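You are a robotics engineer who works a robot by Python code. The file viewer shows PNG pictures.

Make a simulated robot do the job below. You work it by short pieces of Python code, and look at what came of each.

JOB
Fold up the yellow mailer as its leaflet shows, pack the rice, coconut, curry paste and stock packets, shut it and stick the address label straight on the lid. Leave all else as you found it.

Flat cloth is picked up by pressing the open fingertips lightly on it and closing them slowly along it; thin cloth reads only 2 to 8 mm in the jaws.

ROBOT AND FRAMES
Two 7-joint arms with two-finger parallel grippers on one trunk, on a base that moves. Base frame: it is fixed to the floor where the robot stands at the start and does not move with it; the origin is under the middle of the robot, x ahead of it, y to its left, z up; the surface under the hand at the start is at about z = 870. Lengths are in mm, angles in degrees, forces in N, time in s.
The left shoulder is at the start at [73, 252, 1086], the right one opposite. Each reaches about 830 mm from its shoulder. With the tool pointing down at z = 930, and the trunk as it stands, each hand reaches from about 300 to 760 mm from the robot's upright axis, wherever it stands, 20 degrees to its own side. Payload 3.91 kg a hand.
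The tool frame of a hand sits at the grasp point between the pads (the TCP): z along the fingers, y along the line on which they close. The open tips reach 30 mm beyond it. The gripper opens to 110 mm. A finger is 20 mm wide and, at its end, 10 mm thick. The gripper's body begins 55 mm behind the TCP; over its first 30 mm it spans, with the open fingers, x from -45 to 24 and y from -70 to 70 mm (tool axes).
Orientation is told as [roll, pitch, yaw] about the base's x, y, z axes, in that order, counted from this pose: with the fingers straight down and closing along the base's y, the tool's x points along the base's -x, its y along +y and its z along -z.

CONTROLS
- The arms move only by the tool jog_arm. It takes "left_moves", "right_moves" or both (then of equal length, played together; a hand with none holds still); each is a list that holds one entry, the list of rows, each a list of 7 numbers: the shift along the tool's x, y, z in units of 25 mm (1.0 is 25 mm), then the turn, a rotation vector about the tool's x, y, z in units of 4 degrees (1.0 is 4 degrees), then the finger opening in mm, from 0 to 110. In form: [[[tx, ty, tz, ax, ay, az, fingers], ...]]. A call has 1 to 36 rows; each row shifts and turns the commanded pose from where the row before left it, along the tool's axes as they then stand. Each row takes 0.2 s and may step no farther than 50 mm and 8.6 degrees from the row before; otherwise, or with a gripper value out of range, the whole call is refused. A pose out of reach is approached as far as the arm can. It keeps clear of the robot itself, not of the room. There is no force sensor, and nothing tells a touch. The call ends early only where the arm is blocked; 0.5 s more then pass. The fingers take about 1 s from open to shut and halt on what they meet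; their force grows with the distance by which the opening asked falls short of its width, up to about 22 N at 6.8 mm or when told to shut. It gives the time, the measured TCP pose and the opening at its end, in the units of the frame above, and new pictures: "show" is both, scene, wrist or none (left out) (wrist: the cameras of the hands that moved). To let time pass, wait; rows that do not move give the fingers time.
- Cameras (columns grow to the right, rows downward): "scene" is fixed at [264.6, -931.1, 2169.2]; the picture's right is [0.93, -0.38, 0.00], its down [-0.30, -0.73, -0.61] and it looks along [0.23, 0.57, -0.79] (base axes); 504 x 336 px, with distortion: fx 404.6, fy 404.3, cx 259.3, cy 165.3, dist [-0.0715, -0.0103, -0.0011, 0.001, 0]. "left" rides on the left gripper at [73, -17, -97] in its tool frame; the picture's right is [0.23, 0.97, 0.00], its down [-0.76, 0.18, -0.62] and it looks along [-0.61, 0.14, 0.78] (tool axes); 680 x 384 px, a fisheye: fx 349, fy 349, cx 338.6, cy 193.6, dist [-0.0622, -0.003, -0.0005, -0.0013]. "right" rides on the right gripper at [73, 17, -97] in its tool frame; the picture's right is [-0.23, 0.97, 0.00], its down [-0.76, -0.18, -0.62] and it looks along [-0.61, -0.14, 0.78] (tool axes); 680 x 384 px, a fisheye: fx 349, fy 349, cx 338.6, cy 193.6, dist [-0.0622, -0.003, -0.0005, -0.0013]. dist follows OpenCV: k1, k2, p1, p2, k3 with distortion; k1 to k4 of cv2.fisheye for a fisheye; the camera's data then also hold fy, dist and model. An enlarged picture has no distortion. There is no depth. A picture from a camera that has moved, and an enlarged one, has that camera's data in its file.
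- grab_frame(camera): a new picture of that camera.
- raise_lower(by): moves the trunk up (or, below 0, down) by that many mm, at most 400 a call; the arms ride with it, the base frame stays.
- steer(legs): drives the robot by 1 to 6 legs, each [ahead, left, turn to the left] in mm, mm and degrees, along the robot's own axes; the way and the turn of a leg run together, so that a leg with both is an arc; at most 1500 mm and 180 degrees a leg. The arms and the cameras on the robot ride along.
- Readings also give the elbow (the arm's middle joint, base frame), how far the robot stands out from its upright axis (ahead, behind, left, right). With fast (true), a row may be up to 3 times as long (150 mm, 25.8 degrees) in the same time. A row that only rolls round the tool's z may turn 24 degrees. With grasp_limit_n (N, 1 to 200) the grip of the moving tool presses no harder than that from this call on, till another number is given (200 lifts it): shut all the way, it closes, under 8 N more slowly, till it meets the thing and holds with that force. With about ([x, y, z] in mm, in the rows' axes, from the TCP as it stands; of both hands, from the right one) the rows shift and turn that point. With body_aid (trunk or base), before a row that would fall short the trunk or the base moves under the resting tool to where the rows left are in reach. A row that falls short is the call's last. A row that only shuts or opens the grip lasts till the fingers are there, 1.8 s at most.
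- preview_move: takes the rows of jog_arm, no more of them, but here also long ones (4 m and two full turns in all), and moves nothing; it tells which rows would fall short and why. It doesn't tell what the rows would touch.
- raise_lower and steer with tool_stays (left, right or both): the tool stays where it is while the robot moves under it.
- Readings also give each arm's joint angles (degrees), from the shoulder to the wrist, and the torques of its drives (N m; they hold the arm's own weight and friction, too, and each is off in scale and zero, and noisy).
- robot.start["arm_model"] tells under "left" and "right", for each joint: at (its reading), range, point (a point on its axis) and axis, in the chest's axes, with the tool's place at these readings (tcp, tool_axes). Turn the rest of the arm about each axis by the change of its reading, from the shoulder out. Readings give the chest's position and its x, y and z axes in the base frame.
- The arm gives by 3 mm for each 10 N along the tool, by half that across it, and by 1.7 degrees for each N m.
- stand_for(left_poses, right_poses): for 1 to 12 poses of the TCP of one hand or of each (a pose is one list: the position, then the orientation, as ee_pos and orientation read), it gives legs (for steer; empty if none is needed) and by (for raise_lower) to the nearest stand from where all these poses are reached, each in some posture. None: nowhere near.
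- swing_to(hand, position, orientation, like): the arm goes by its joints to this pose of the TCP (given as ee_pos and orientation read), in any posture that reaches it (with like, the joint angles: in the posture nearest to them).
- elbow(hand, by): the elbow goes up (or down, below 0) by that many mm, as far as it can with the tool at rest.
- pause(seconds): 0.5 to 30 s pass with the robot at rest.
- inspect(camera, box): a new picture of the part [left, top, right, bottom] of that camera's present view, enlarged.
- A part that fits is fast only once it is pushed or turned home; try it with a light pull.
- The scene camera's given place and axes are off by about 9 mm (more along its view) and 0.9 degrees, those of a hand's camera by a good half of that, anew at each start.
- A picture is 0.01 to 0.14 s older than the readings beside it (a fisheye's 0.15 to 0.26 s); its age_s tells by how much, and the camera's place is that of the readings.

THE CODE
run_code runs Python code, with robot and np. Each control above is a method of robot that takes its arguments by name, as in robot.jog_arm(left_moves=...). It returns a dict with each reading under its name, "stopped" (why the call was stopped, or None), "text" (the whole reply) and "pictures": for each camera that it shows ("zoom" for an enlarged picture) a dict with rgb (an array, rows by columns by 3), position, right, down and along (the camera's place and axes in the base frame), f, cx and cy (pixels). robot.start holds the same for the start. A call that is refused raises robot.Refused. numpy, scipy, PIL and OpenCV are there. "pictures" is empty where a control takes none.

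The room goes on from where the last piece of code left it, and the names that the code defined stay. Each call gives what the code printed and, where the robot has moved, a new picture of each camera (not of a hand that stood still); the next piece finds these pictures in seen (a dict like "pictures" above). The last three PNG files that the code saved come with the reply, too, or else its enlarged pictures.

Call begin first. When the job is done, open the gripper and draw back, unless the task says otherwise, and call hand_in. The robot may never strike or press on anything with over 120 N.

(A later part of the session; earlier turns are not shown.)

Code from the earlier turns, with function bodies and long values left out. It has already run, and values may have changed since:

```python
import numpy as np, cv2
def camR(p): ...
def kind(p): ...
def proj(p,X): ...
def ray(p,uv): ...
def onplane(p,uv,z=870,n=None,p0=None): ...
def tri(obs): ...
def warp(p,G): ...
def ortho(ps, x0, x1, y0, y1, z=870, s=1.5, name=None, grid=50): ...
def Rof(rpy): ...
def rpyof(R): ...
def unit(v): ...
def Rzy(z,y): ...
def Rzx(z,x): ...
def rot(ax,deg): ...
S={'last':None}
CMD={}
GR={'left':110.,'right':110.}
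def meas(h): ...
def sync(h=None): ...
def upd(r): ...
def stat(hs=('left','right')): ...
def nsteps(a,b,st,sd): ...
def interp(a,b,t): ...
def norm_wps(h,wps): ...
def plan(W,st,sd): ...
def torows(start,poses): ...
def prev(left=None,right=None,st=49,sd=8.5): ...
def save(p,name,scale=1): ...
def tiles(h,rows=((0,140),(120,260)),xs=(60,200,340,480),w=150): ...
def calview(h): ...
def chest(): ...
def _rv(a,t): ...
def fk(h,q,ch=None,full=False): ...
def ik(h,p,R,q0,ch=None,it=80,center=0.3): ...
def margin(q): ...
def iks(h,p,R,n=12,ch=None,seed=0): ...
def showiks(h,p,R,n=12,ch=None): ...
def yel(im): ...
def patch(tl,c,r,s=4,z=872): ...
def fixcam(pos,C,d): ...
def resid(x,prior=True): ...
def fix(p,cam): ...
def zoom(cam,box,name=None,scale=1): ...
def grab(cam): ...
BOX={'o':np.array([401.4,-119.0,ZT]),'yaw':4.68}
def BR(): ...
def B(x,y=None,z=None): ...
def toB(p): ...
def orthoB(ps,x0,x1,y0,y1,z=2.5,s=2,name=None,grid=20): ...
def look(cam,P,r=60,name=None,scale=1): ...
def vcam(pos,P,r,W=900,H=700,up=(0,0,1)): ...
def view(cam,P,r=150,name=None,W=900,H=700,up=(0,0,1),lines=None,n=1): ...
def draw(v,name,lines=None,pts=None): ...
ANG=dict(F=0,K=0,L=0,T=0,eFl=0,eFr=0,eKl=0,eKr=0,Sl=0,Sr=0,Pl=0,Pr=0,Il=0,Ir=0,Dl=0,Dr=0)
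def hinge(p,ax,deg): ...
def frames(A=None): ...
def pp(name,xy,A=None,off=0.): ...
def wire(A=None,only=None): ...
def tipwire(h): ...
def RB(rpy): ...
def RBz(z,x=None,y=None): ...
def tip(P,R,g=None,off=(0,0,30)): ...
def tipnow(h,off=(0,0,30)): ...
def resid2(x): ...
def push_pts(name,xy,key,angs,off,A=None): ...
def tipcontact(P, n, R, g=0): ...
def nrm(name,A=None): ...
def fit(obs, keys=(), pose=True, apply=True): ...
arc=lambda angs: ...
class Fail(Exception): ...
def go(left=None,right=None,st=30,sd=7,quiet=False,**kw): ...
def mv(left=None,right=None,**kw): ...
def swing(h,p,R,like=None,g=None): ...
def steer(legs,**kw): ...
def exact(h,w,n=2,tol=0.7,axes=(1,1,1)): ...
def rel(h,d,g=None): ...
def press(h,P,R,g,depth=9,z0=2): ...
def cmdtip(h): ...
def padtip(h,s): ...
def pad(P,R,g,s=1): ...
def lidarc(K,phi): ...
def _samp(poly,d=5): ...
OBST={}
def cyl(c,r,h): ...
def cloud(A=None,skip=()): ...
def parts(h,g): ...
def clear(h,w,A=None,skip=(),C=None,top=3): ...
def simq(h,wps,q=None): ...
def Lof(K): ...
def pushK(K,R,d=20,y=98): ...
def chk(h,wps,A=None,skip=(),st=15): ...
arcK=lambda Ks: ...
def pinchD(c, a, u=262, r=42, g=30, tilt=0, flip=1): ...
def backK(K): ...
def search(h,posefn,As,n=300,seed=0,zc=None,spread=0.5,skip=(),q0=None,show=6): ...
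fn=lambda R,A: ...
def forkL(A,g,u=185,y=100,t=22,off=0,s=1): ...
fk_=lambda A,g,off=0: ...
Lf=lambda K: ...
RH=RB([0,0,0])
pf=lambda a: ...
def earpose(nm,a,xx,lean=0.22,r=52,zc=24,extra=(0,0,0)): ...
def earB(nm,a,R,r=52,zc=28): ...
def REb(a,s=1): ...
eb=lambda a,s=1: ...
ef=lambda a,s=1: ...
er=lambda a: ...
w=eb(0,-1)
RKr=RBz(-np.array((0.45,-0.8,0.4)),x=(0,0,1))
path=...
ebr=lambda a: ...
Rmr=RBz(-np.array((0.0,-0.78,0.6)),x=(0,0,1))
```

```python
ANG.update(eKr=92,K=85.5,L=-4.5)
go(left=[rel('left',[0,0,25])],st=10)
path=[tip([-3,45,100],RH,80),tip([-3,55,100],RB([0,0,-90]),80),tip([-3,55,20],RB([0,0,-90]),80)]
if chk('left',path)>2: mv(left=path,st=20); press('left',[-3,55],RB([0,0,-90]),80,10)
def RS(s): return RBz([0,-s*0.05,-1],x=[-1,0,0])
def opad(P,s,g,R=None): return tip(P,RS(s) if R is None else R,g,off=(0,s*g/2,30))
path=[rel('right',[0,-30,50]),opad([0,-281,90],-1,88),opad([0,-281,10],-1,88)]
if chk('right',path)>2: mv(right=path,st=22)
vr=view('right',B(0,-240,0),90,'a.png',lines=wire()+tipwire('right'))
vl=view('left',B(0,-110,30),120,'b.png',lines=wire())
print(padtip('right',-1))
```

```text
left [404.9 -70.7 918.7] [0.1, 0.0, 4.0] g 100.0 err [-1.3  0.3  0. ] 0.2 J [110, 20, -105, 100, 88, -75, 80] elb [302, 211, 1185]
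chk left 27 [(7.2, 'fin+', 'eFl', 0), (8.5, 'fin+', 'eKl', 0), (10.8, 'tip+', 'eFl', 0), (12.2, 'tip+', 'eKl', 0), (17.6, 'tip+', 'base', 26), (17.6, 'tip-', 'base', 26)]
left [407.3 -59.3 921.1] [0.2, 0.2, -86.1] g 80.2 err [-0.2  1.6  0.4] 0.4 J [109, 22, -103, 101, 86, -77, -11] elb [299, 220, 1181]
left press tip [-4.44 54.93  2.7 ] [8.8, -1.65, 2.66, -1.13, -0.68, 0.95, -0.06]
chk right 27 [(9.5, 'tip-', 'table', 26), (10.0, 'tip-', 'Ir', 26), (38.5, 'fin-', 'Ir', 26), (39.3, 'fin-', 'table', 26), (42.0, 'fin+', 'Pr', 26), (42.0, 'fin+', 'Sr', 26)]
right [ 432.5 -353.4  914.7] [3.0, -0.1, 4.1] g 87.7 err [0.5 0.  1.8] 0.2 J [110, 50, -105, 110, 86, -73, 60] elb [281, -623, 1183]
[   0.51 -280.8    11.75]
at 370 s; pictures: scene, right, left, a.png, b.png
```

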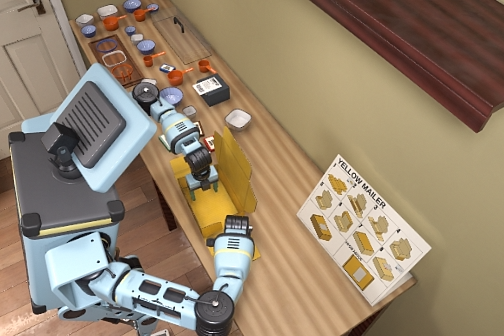

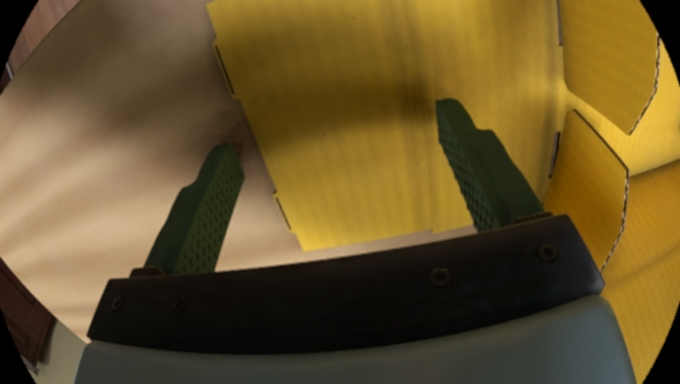

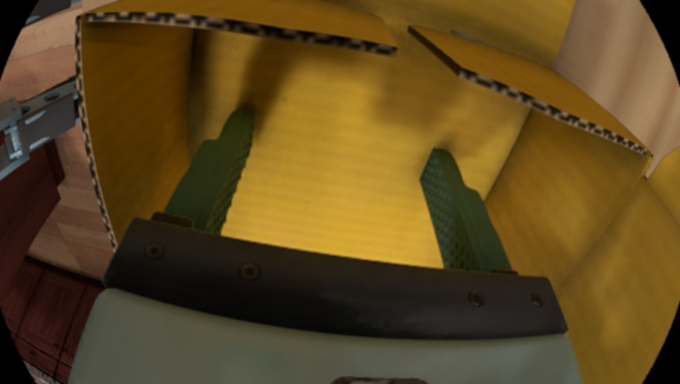

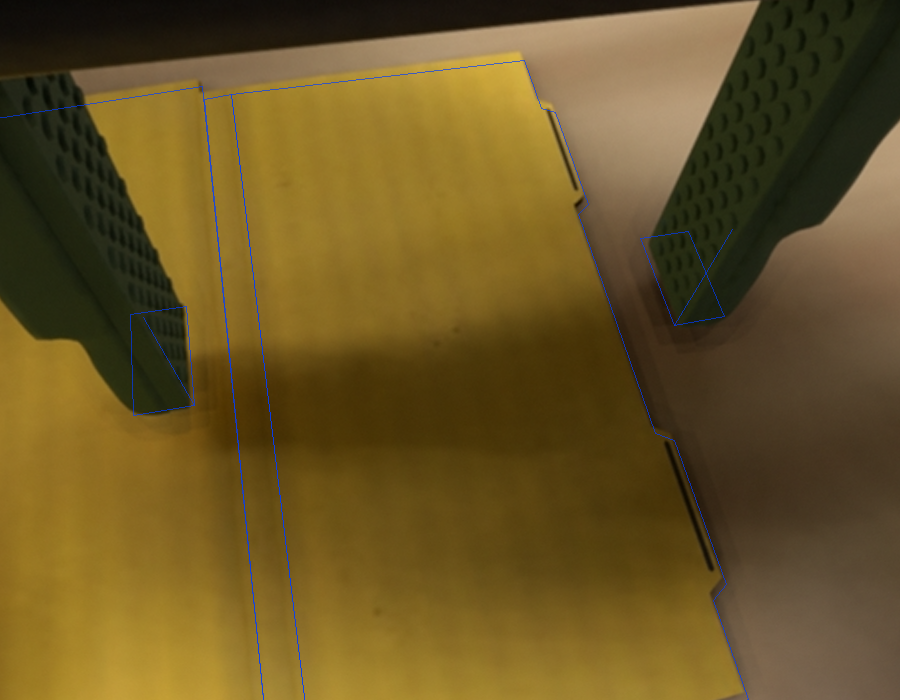

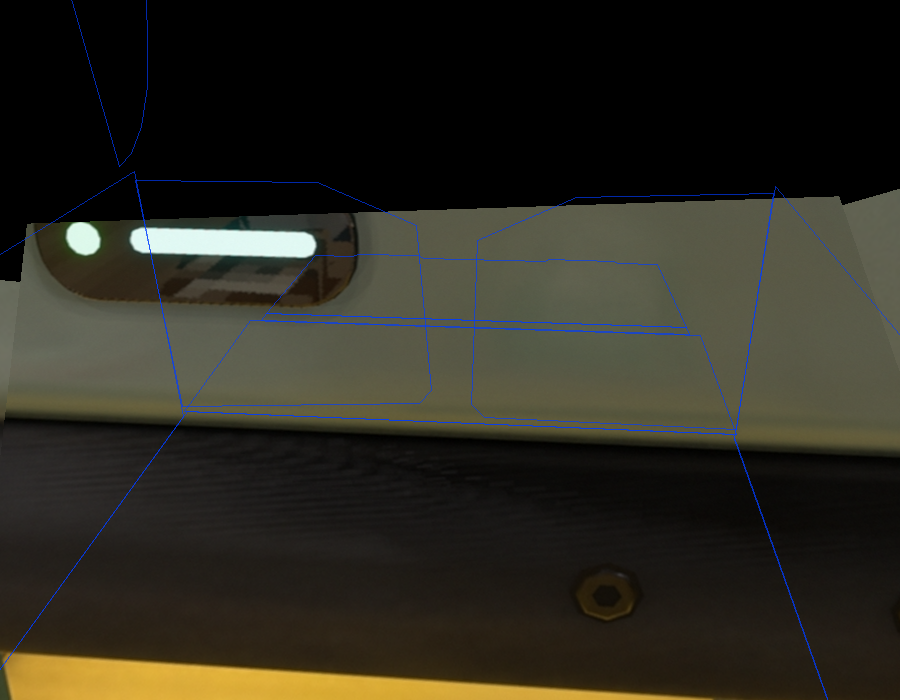

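```python
def edge_lift(h,s):
    go(**{h:[opad([0,s*279,-2.5],s,88)]},st=4,quiet=True); print(padtip(h,s),padtip(h,-s),S['last'][h+'_joint torques'])
    go(**{h:[(None,None,77)]},grasp_limit_n=10); print(padtip(h,s),S['last'][h+'_joint torques'])
    GR[h]=64
    go(**{h:[(None,None,64)]},grasp_limit_n=3); print(padtip(h,s),S['last'][h+'_joint torques'])
    go(**{h:[rel(h,[0,0,10]),rel(h,[0,-s*1.5,20])]},st=2); print(padtip(h,s),S['last'][h+'_joint torques'])
edge_lift('right',-1)
vr=view('right',B(0,-230,10),90,'a.png',lines=wire()+tipwire('right'))
```

```text
[  -0.72 -279.81    0.42] [  -0.57 -192.33    4.85] [15.5, 0.33, 6.7, 2.38, 0.36, 0.24, 0.17]
right [ 430.1 -353.3  902.4] [2.7, -0.2, 4.4] g 77.2 err [-1.7 -1.9  2. ] 0.3 J [110, 49, -107, 109, 85, -71, 61] elb [283, -618, 1182]
[  -1.62 -275.45   -0.08] [14.9, -0.89, 7.53, 2.12, 0.45, 0.67, 0.0]
right [ 430.2 -353.8  902.3] [2.6, 0.1, 4.3] g 70.4 err [-1.6 -2.4  1.9] 0.3 J [110, 49, -107, 109, 85, -71, 61] elb [285, -615, 1183]
[  -1.79 -272.61    0.03] [16.42, -1.5, 7.9, 2.13, 0.23, 1.03, -0.07]
right [ 430.  -352.3  920.6] [2.7, 0.2, 4.1] g 70.8 err [-1.7 -2.4  0.2] 0.3 J [111, 50, -106, 110, 87, -73, 61] elb [282, -618, 1189]
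[  -2.05 -271.25   18.27] [17.4, -1.99, 8.96, 1.99, 0.49, 1.15, -0.04]
at 380 s; pictures: scene, right, a.png
```

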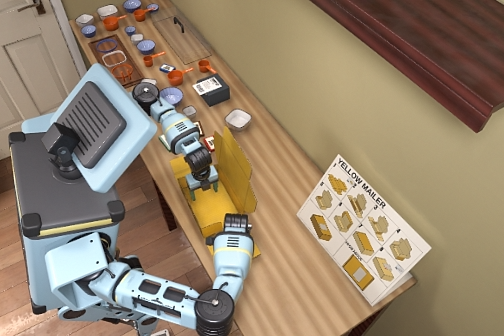

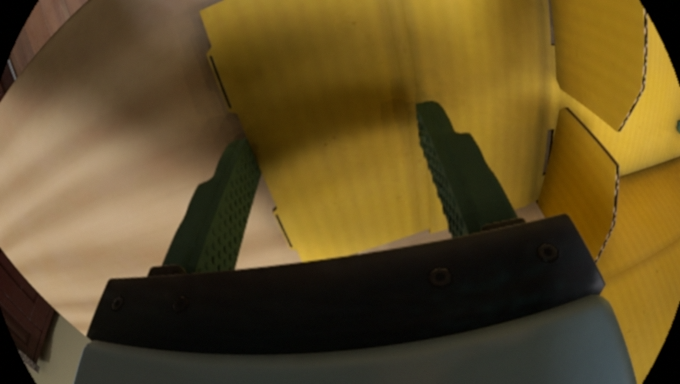

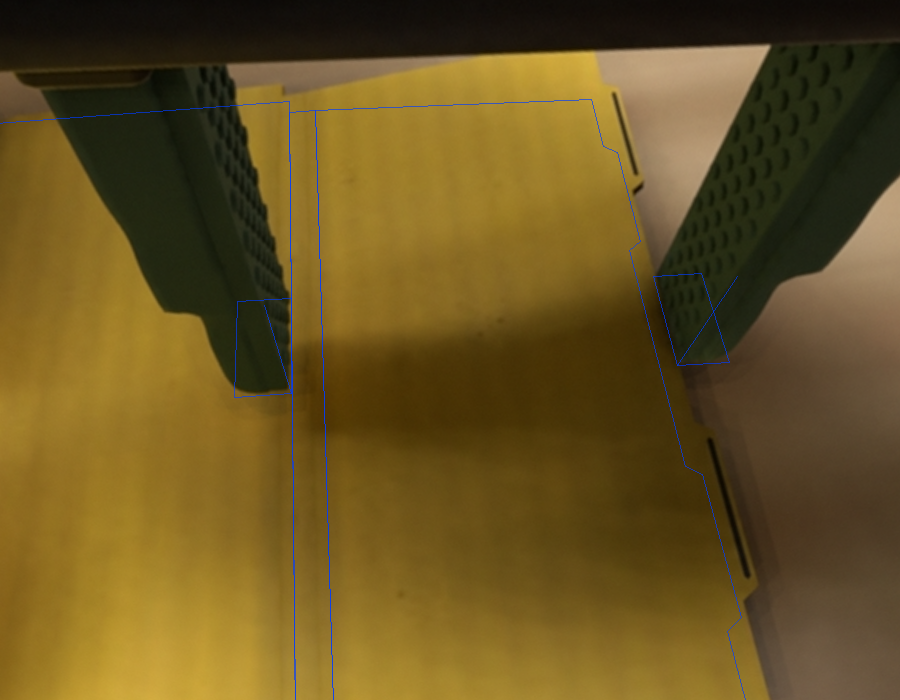

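```python
def side_up(h,s):
    c0=CMD[h][0].copy(); t0=np.radians(14.5)
    wps=[(c0+BR()@[0,s*74*(np.cos(np.radians(t))-np.cos(t0)),74*(np.sin(np.radians(t))-np.sin(t0))],None,64) for t in (20,26,32,38,44,50)]
    go(**{h:wps},st=5); print(padtip(h,s),S['last'][h+'_joint torques'])
    go(**{h:[opad([0,s*233,60],s,64),opad([0,s*222,62],s,56),opad([0,s*211,60],s,50),opad([0,s*206,50],s,44)]},st=5); print(padtip(h,s),S['last'][h+'_joint torques'])
side_up('right',-1)
vr=view('right',B(0,-190,35),100,'a.png',lines=wire({'Pr':43,'Ir':43})+tipwire('right'))
```

```text
right [ 429.4 -324.5  959.4] [2.7, -0.3, 4.3] g 64.0 err [-0.6  1.4  0.9] 0.4 J [114, 47, -103, 111, 90, -77, 64] elb [293, -602, 1204]
[  -0.23 -240.08   57.23] [17.98, -0.87, 8.0, 0.47, 0.03, 0.04, -0.05]
right [ 427.2 -301.1  954. ] [2.8, -0.2, 4.2] g 43.8 err [-0.9 -0.6  2.2] 0.2 J [114, 43, -103, 111, 90, -76, 67] elb [309, -586, 1202]
[  -0.82 -206.44   52.27] [17.89, -0.23, 7.79, 1.03, -0.1, 0.27, -0.02]
at 387 s; pictures: scene, right, a.png
```

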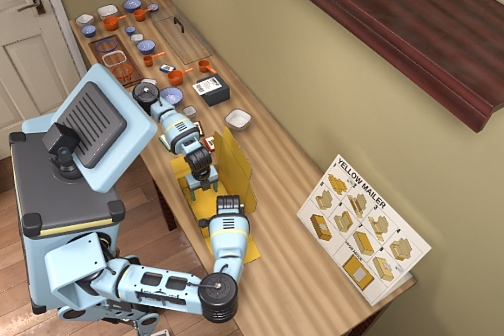

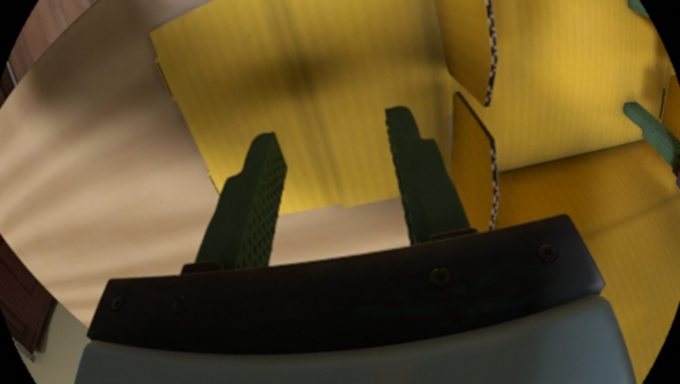

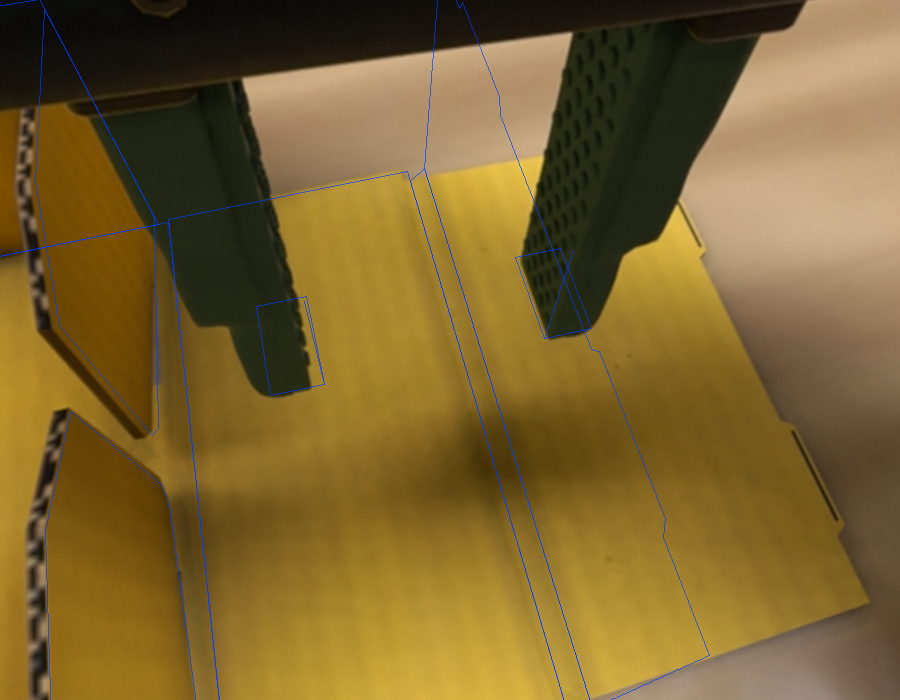

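```python
go(right=[opad([0,-282,30],-1,88)],grasp_limit_n=200,st=15)
go(right=[opad([0,-281,-1.5],-1,88)],st=6); print(padtip('right',-1),padtip('right',1),S['last']['right_joint torques'])
vr=view('right',B(0,-250,5),70,'a.png',lines=wire()+tipwire('right'))
vs=view('scene',B(0,-230,5),120,'b.png',lines=wire())
```

```text
right [ 431.8 -353.3  935.4] [3.1, 0.0, 4.2] g 87.7 err [-0.2  1.1  2.5] 0.2 J [112, 50, -105, 110, 88, -74, 60] elb [279, -620, 1195]
right [ 432.5 -353.4  903. ] [2.9, 0.1, 4.2] g 87.6 err [0.5 0.  1.6] 0.1 J [108, 50, -106, 109, 85, -72, 60] elb [281, -617, 1179]
[   0.47 -280.81    0.12] [   0.48 -193.32    4.55] [16.43, -0.3, 7.06, 1.44, -0.13, 0.09, 0.04]
at 390 s; pictures: scene, right, a.png, b.png
```

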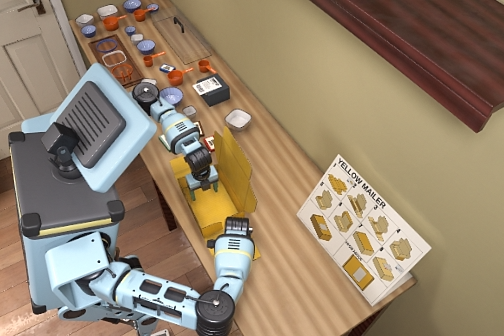

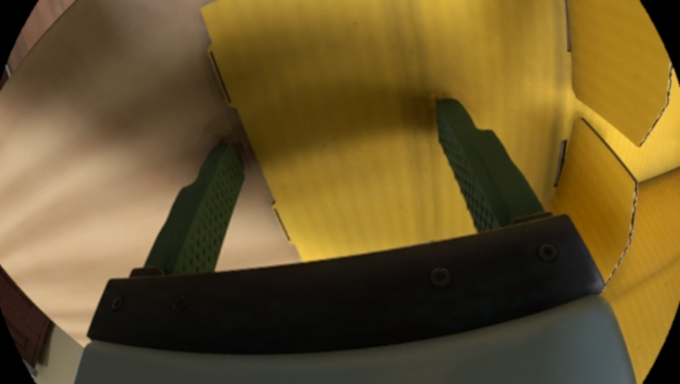

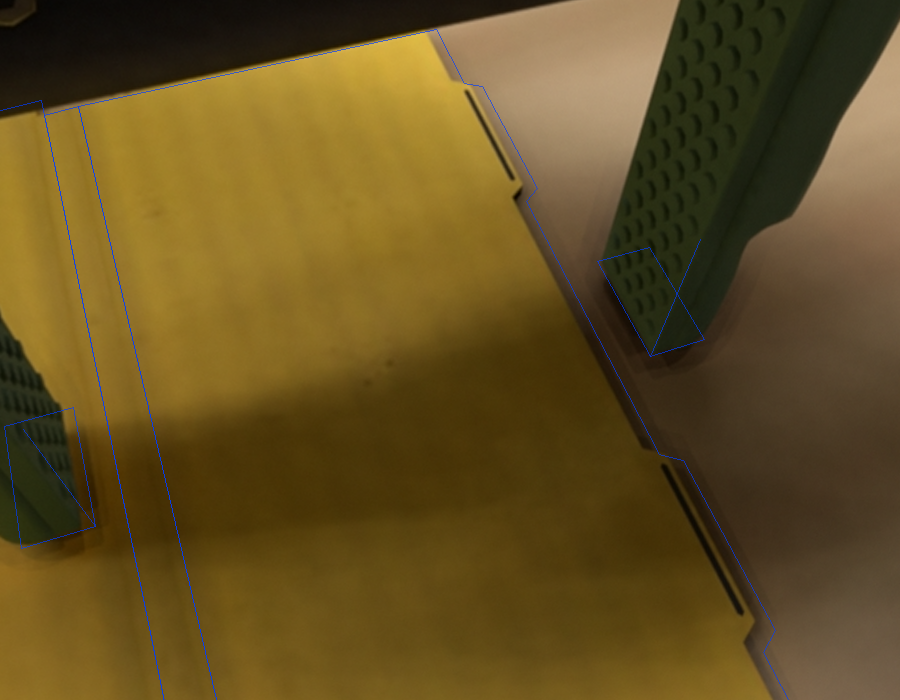

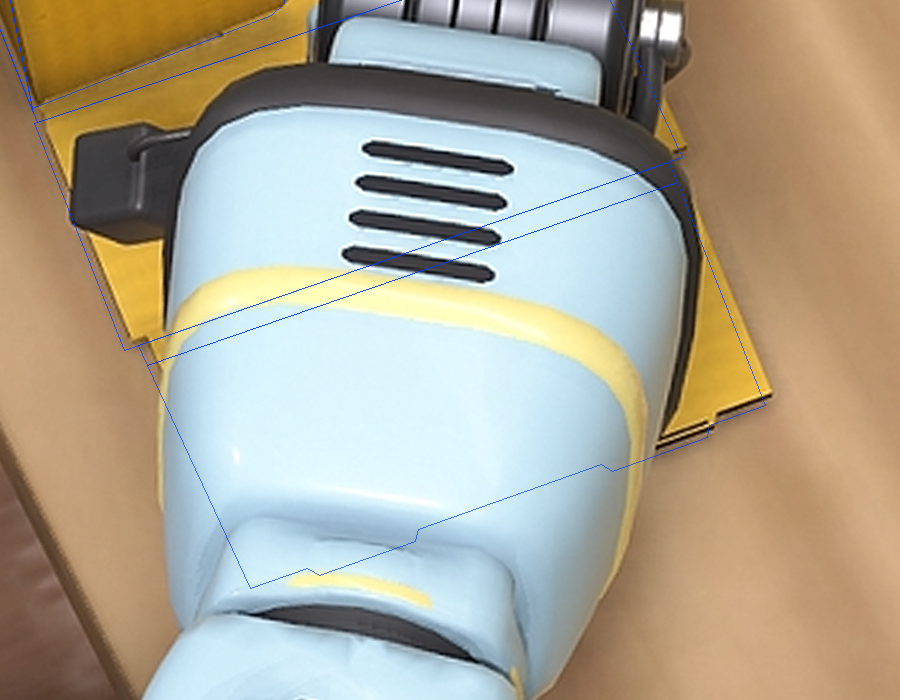

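```python
BOX['o'][:2]+=(BR()@[1.5,1.5,0])[:2]
h='right'; s=-1
go(right=[opad([0,s*279,-3.5],s,88)],st=4,quiet=True)
go(right=[(None,None,76)],grasp_limit_n=10); print(padtip(h,s),S['last'][h+'_joint torques'])
GR[h]=0
go(right=[(None,None,0)],grasp_limit_n=4); print(padtip(h,s),S['last'][h+'_joint torques'])
go(right=[rel(h,[0,0,10]),rel(h,[0,-s*1,21])],st=3); print(padtip(h,s),S['last'][h+'_joint torques'])
vr=view('right',B(padtip(h,s)),25,'a.png')
GR[h]=50
go(right=[rel(h,[0,-s*1.5,6]),rel(h,[0,-s*4,12])],st=3); print(padtip(h,s),S['last'][h+'_joint torques'])
vr=view('right',B(padtip(h,s)),25,'b.png')
vr=view('right',B(0,-230,10),90,'c.png',lines=wire({'Pr':13,'Ir':13})+tipwire('right'))
```

```text
right [ 433.  -353.1  902.2] [2.2, 0.0, 4.1] g 77.5 err [-0.2 -3.3  2.8] 0.7 J [108, 49, -106, 108, 84, -72, 61] elb [285, -613, 1178]
[  -0.52 -277.39    0.03] [15.17, -2.15, 7.55, 1.82, 0.18, 1.65, -0.08]
right [ 433.1 -353.1  902.2] [2.2, 0.0, 4.1] g 77.5 err [-0.1 -3.3  2.8] 0.7 J [108, 49, -106, 108, 84, -72, 61] elb [285, -613, 1178]
[  -0.42 -277.39    0.03] [14.97, -2.17, 7.86, 1.9, 0.18, 1.67, -0.14]
right [ 433.7 -351.6  921.3] [2.4, -0.1, 4.0] g 68.2 err [ 0.6 -2.8  0.9] 0.5 J [112, 50, -106, 110, 87, -73, 61] elb [283, -616, 1187]
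[   0.3  -271.19   19.2 ] [17.01, -2.64, 8.67, 2.3, 0.55, 1.3, 0.04]
right [ 432.4 -347.1  932.5] [2.3, -0.2, 4.0] g 68.7 err [-0.4 -2.3  0.1] 0.6 J [113, 49, -105, 110, 88, -75, 62] elb [283, -616, 1194]
[  -0.62 -266.91   30.45] [16.96, -2.86, 8.91, 3.27, 0.91, 1.46, 0.14]
at 403 s; pictures: scene, right, a.png, b.png, c.png
```

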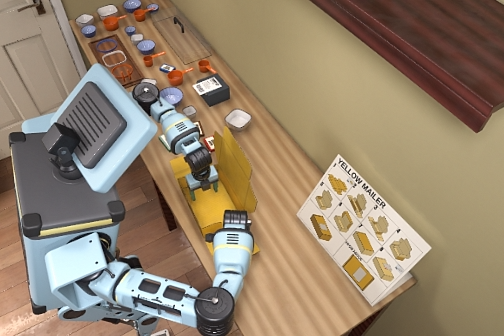

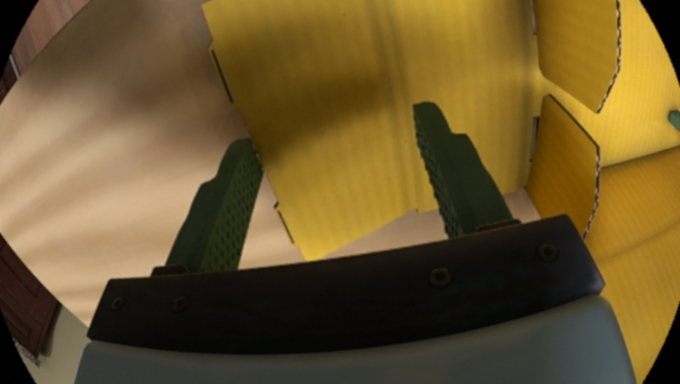

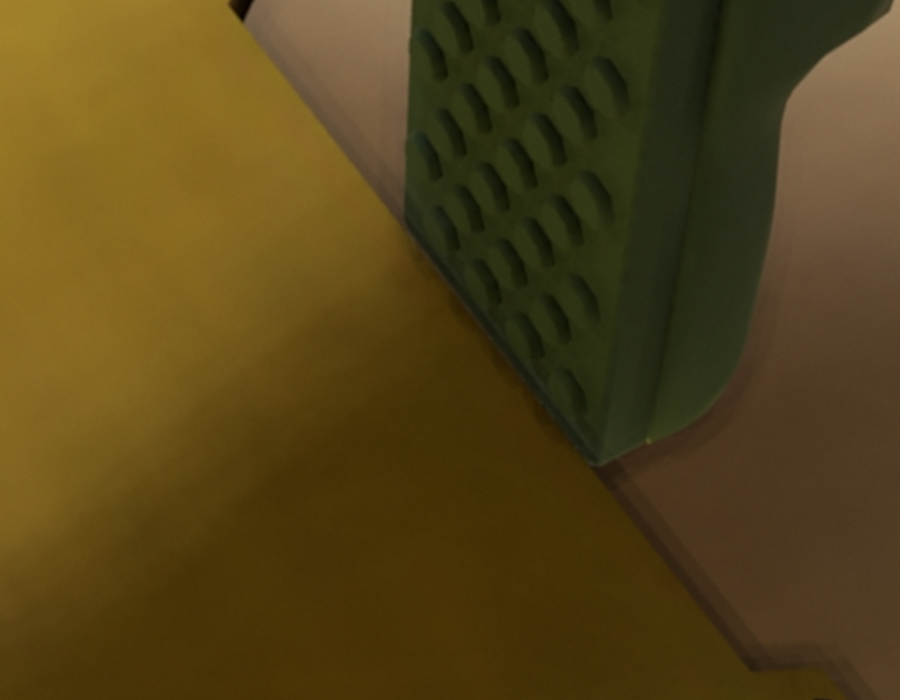

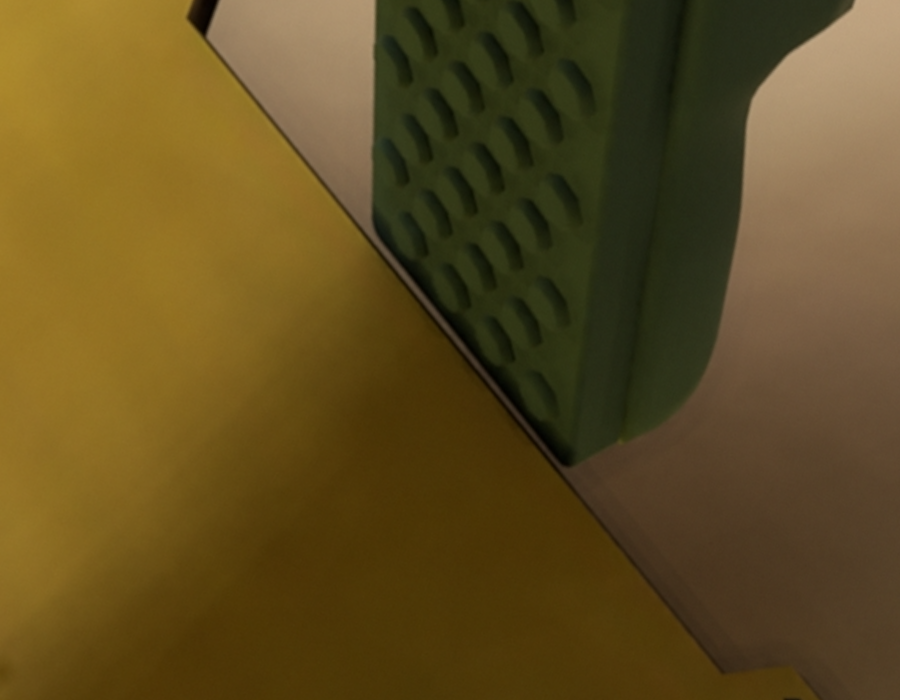

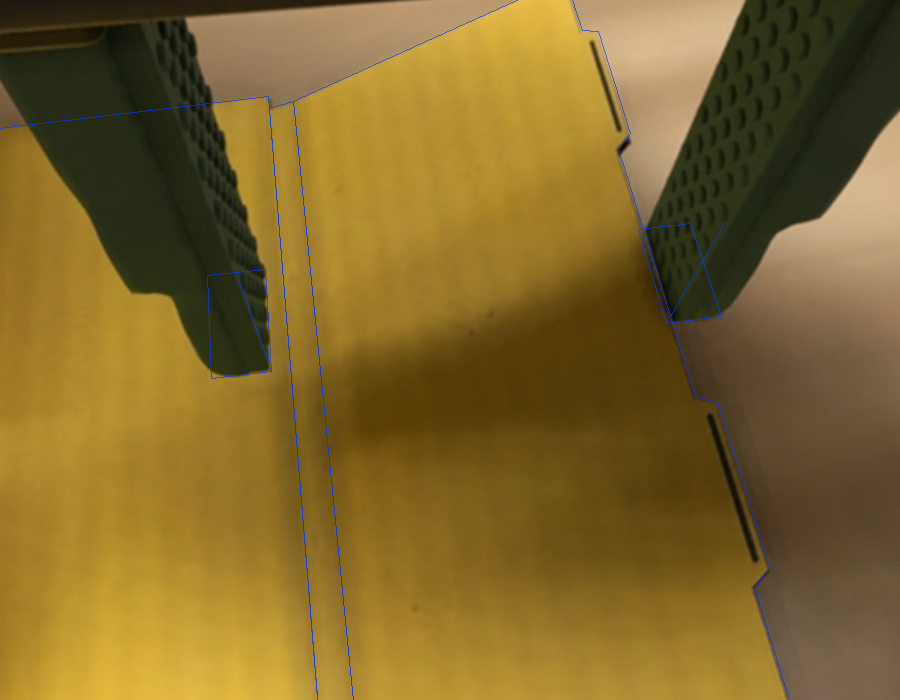

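```python
c0=CMD[h][0].copy(); t0=np.radians(24.3)
wps=[(c0+BR()@[0,s*74*(np.cos(np.radians(t))-np.cos(t0)),74*(np.sin(np.radians(t))-np.sin(t0))],None,50) for t in (28,32,36,40,44,48)]
go(**{h:wps},st=8); print(padtip(h,s),S['last'][h+'_joint torques'])
vr=view('right',B(padtip(h,s)),25,'b.png')
vr=view('right',B(0,-220,30),90,'c.png',lines=wire({'Pr':24,'Ir':24})+tipwire('right'))
```

```text
right [ 430.9 -327.8  956.9] [3.1, -0.2, 4.2] g 54.9 err [-0.6 -0.9 -0. ] 0.3 J [114, 47, -103, 111, 90, -77, 64] elb [291, -609, 1205]
[  -0.58 -240.22   54.76] [17.49, -0.56, 7.61, 1.34, -0.12, 0.23, 0.07]
at 406 s; pictures: scene, right, b.png, c.png
```

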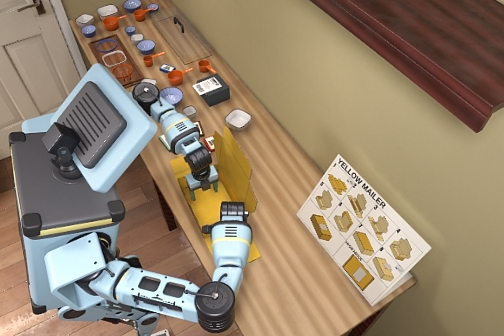

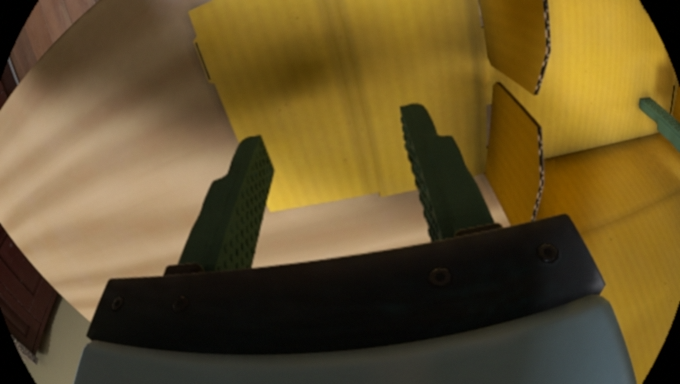

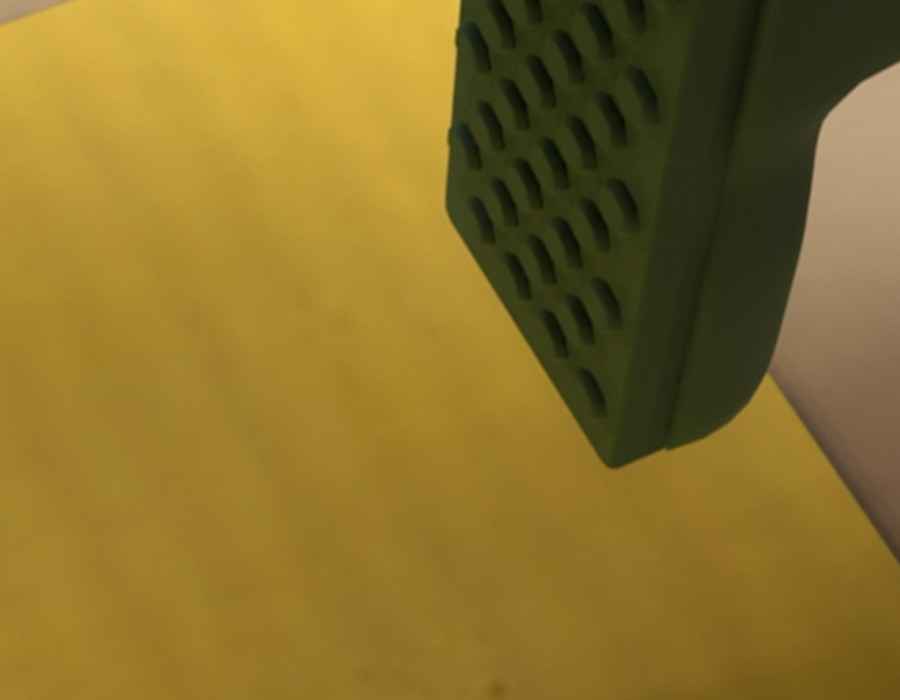

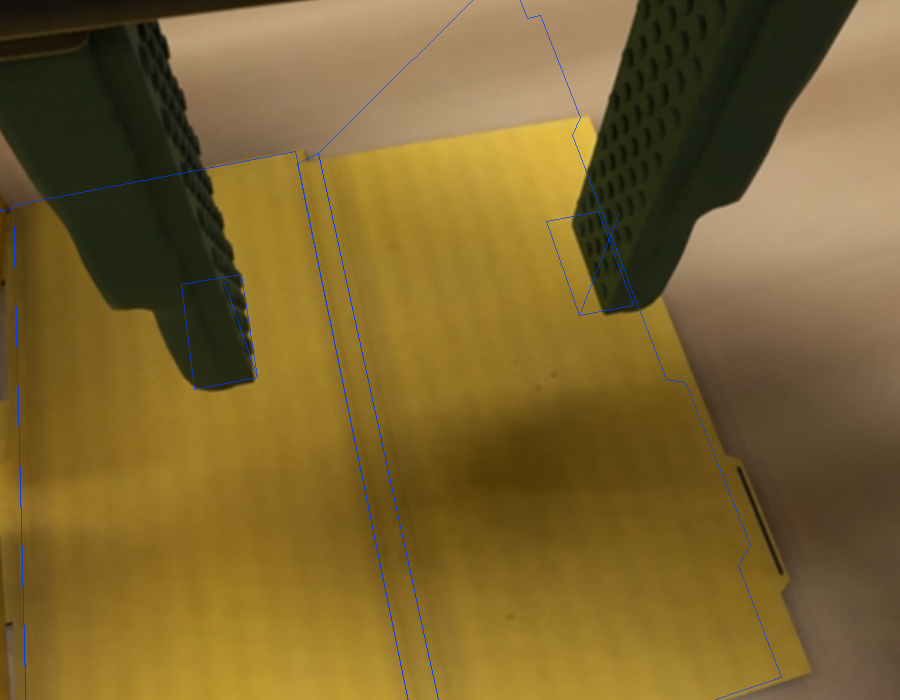

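```python
go(right=[rel('right',[0,-20,30],50)],grasp_limit_n=200)
path=[tip([0,-300,90],Rmr,0),tip([0,-300,40],Rmr,0)]
if chk('right',path)>3: mv(right=path,st=22)
RV=RB([0,0,-90])
go(left=[rel('left',[0,0,25])],st=10)
path=[tip([-3,55,100],RV,40),tip([-81,-35,100],RV,30)]
if chk('left',path)>2: mv(left=path,st=22)
vl=view('left',B(-40,-20,30),130,'a.png',lines=wire()+tipwire('left'))
vr=view('right',B(0,-190,10),130,'b.png',lines=wire())
vs=view('scene',B(0,-40,40),260,'c.png',lines=wire())
```

```text
right [ 431.9 -347.6  988.2] [3.1, -0.5, 4.2] g 49.7 err [-1.1 -0.7  1.3] 0.6 J [117, 51, -101, 112, 93, -80, 61] elb [277, -623, 1212]
chk right 21 [(32.1, 'tip+', 'table', 20), (32.1, 'tip-', 'table', 20), (49.2, 'fin+', 'table', 20), (49.2, 'fin-', 'table', 20), (58.0, 'block', 'table', 20), (59.5, 'body', 'Dr', 2)]
right [ 438.1 -434.8  929.3] [0.1, 52.7, -85.8] g 0.0 err [-1.5  2.   0.3] 0.3 J [98, 71, -100, 93, 143, -58, 86] elb [185, -696, 1160]
left [405.  -60.8 918.3] [0.3, 0.2, -86.1] g 80.1 err [-2.5  0.1  0.6] 0.5 J [108, 22, -102, 101, 85, -78, -11] elb [299, 223, 1179]
chk left 14 [(25.0, 'fin-', 'F', 0), (25.1, 'tip-', 'F', 11), (28.4, 'tip+', 'base', 0), (28.5, 'body', 'L', 0), (29.3, 'tip+', 'F', 13), (36.5, 'fin+', 'K', 0)]
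left [ 334.8 -152.9 1000.3] [-0.1, -0.1, -85.8] g 30.4 err [-2.9  1.8 -0.4] 0.1 J [117, 10, -97, 107, 94, -83, 6] elb [313, 154, 1226]
at 415 s; pictures: scene, right, left, a.png, b.png, c.png
```

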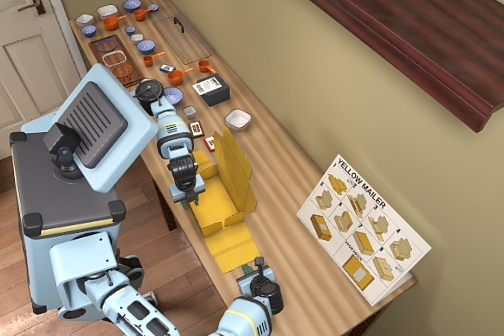

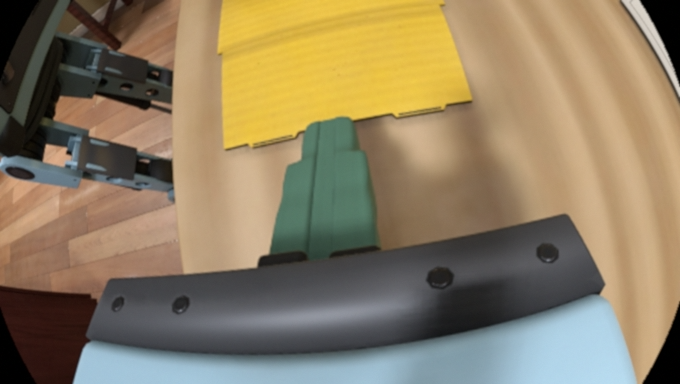

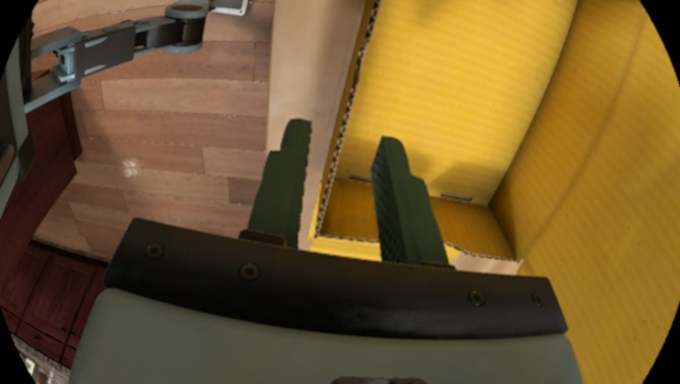

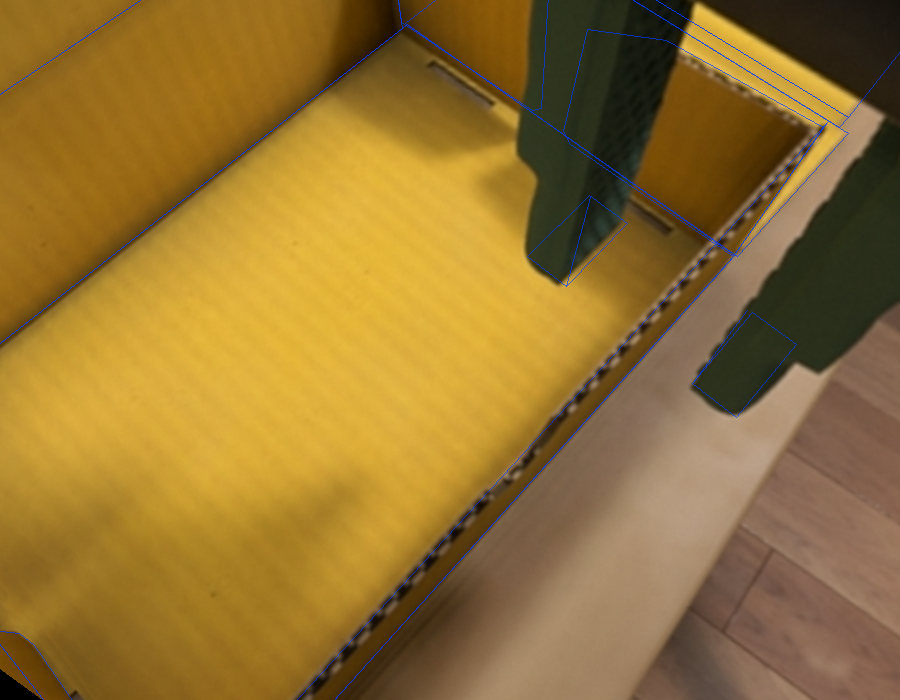

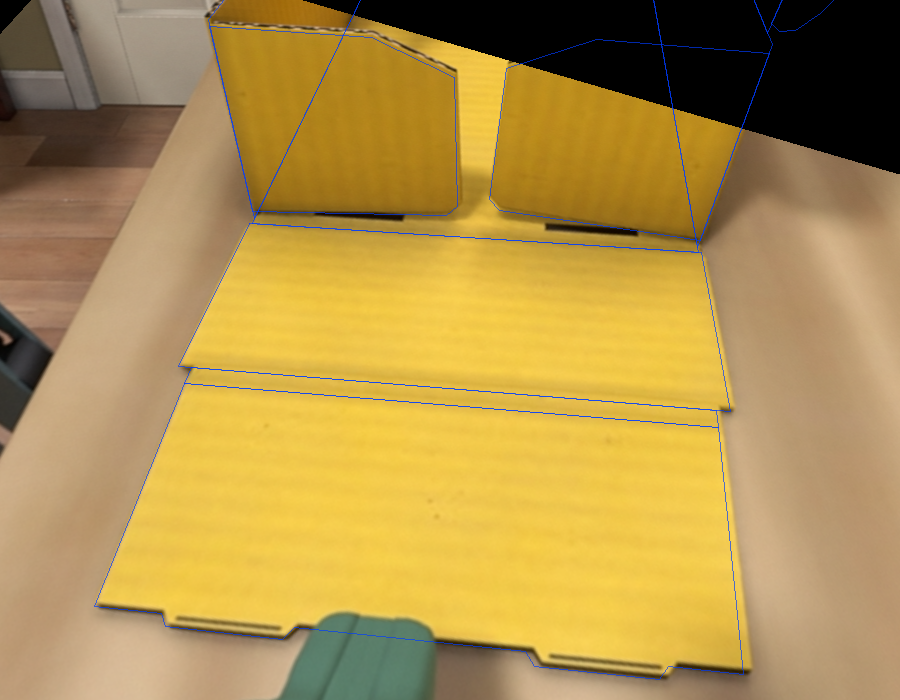

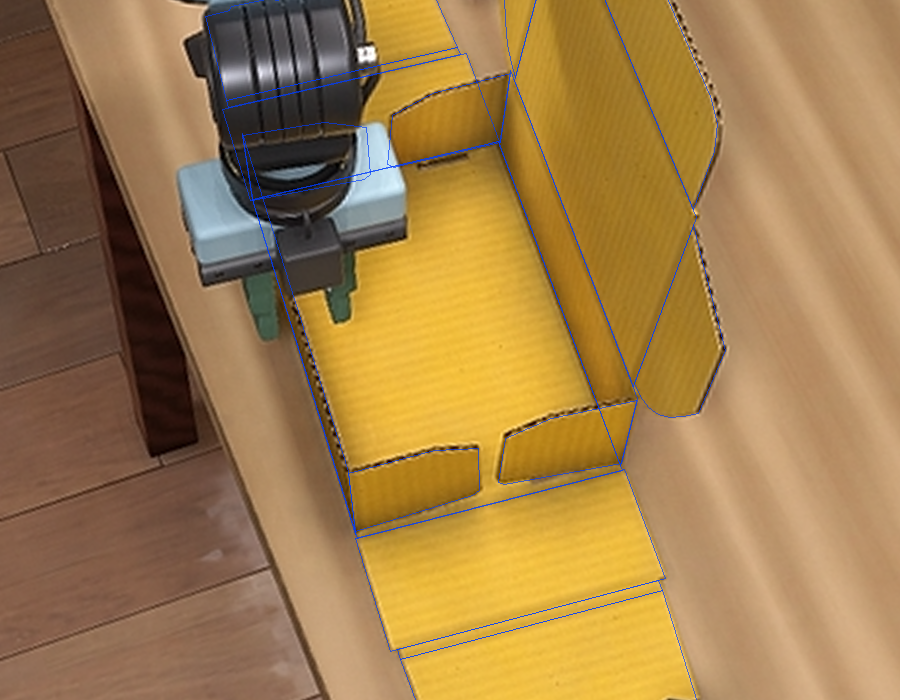

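```python
exact('left',tip([-79.8,-35,25],RV,14))
go(left=[(None,None,0)],grasp_limit_n=200); go(left=[(None,None,0)])
PH={'left':CMD['left']}
def rolled(h,s,deg):   # lifts side s, turning about the other side's crease
    c=B(0,-s*123.5,0); Rr=rot(BR()@[s,0,0],deg); p,R=PH[h]
    return (c+Rr@(p-c),Rr@R,0)
mv(left=[rolled('left',-1,d) for d in (2,4,6)],st=6)
vr=view('right',B(0,-220,20),130,'b.png',lines=wire())
vs=view('scene',B(0,-90,40),260,'c.png',lines=wire())
```

```text
left tip [-79.92 -33.94  25.  ] err [-0.36  1.14  0.  ]
left [ 338.4 -153.5  925.7] [0.3, -0.2, -86.0] g 2.8 err [-3.1  1.7 -1. ] 0.4 J [110, 9, -102, 105, 86, -78, 6] elb [321, 148, 1180]
left [ 338.4 -153.5  925.7] [0.2, -0.2, -85.8] g 2.8 err [-3.1  1.7 -1. ] 0.3 J [110, 9, -102, 105, 86, -78, 6] elb [321, 148, 1180]
left [ 338.3 -147.3  944.2] [0.0, -5.8, -86.0] g 2.8 err [-2.7  1.2  1.2] 0.3 J [110, 13, -100, 109, 86, -74, 5] elb [310, 176, 1186]
at 420 s; pictures: scene, left, b.png, c.png
```

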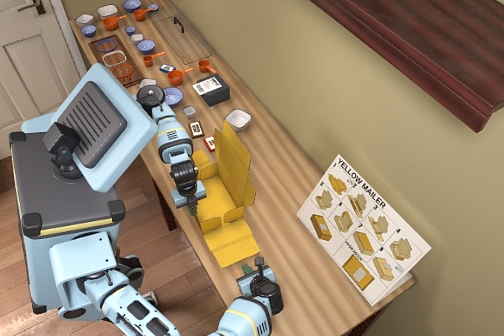

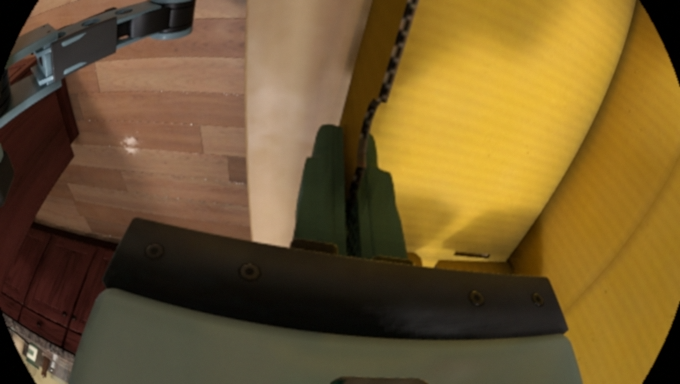

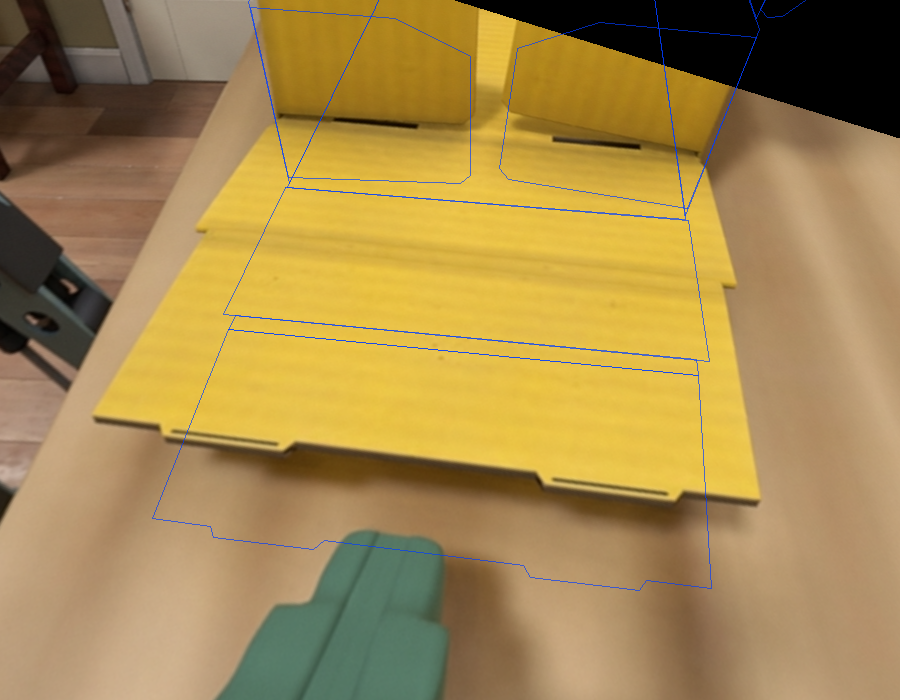

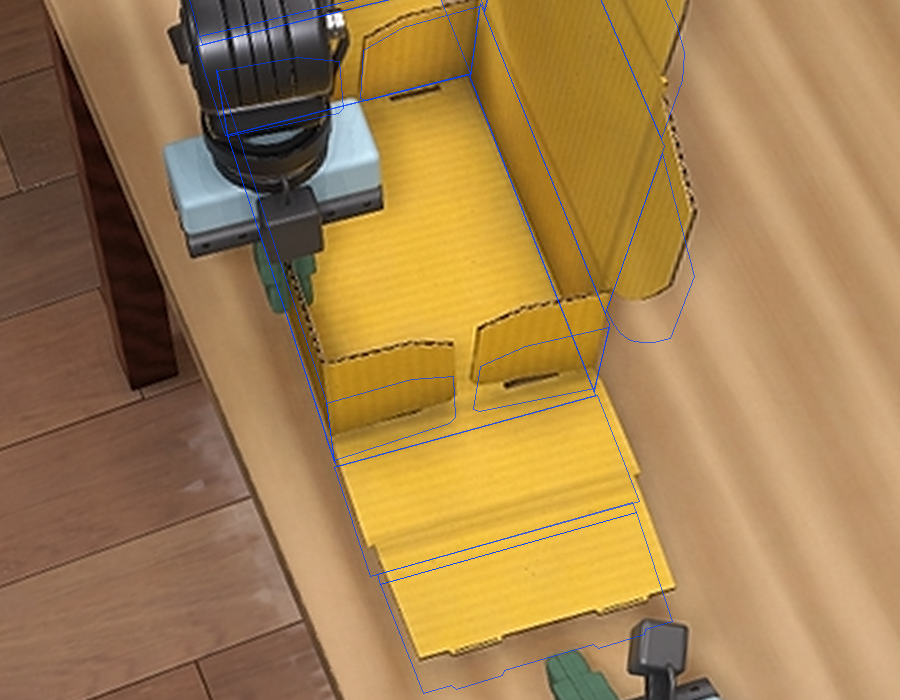

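```python
mv(right=[tip([0,-295,11],Rmr,0),tip([0,-256,10],Rmr,0)],st=10)
mv(left=[rolled('left',-1,d) for d in (4,2,0)],st=6)
go(left=[(None,None,30)])
mv(left=[tip([-80,-35,100],RV,30),tip([-3,55,100],RV,80)],st=22); press('left',[-3,55],RV,80,10)
vr=view('right',B(0,-190,20),130,'b.png',lines=wire({'Sr':9,'Pr':4,'Ir':4}))
vs=view('scene',B(0,-90,40),260,'c.png',lines=wire({'Sr':9,'Pr':4,'Ir':4}))
```

```text
right [ 434.1 -391.3  898. ] [0.1, 52.5, -85.9] g 0.0 err [-2.3  1.6 -1. ] 0.2 J [94, 66, -100, 95, 141, -51, 88] elb [203, -681, 1143]
left [ 339.  -154.7  926.6] [0.3, -0.3, -85.7] g 2.8 err [-2.5  0.5 -0.1] 0.4 J [110, 9, -102, 104, 86, -78, 6] elb [318, 147, 1182]
left [ 338.9 -154.8  926.6] [0.4, 0.3, -85.7] g 29.6 err [-2.6  0.4 -0.1] 0.5 J [110, 8, -103, 104, 86, -78, 6] elb [320, 144, 1183]
left [406.  -58.7 999.6] [0.1, 0.1, -85.8] g 79.6 err [-2.9  0.6 -1.1] 0.1 J [116, 23, -98, 103, 94, -84, -11] elb [299, 226, 1221]
left press tip [-5.4  55.24  1.5 ] [8.12, -1.81, 2.03, -0.19, -0.38, 0.62, -0.12]
at 429 s; pictures: scene, right, left, b.png, c.png
```

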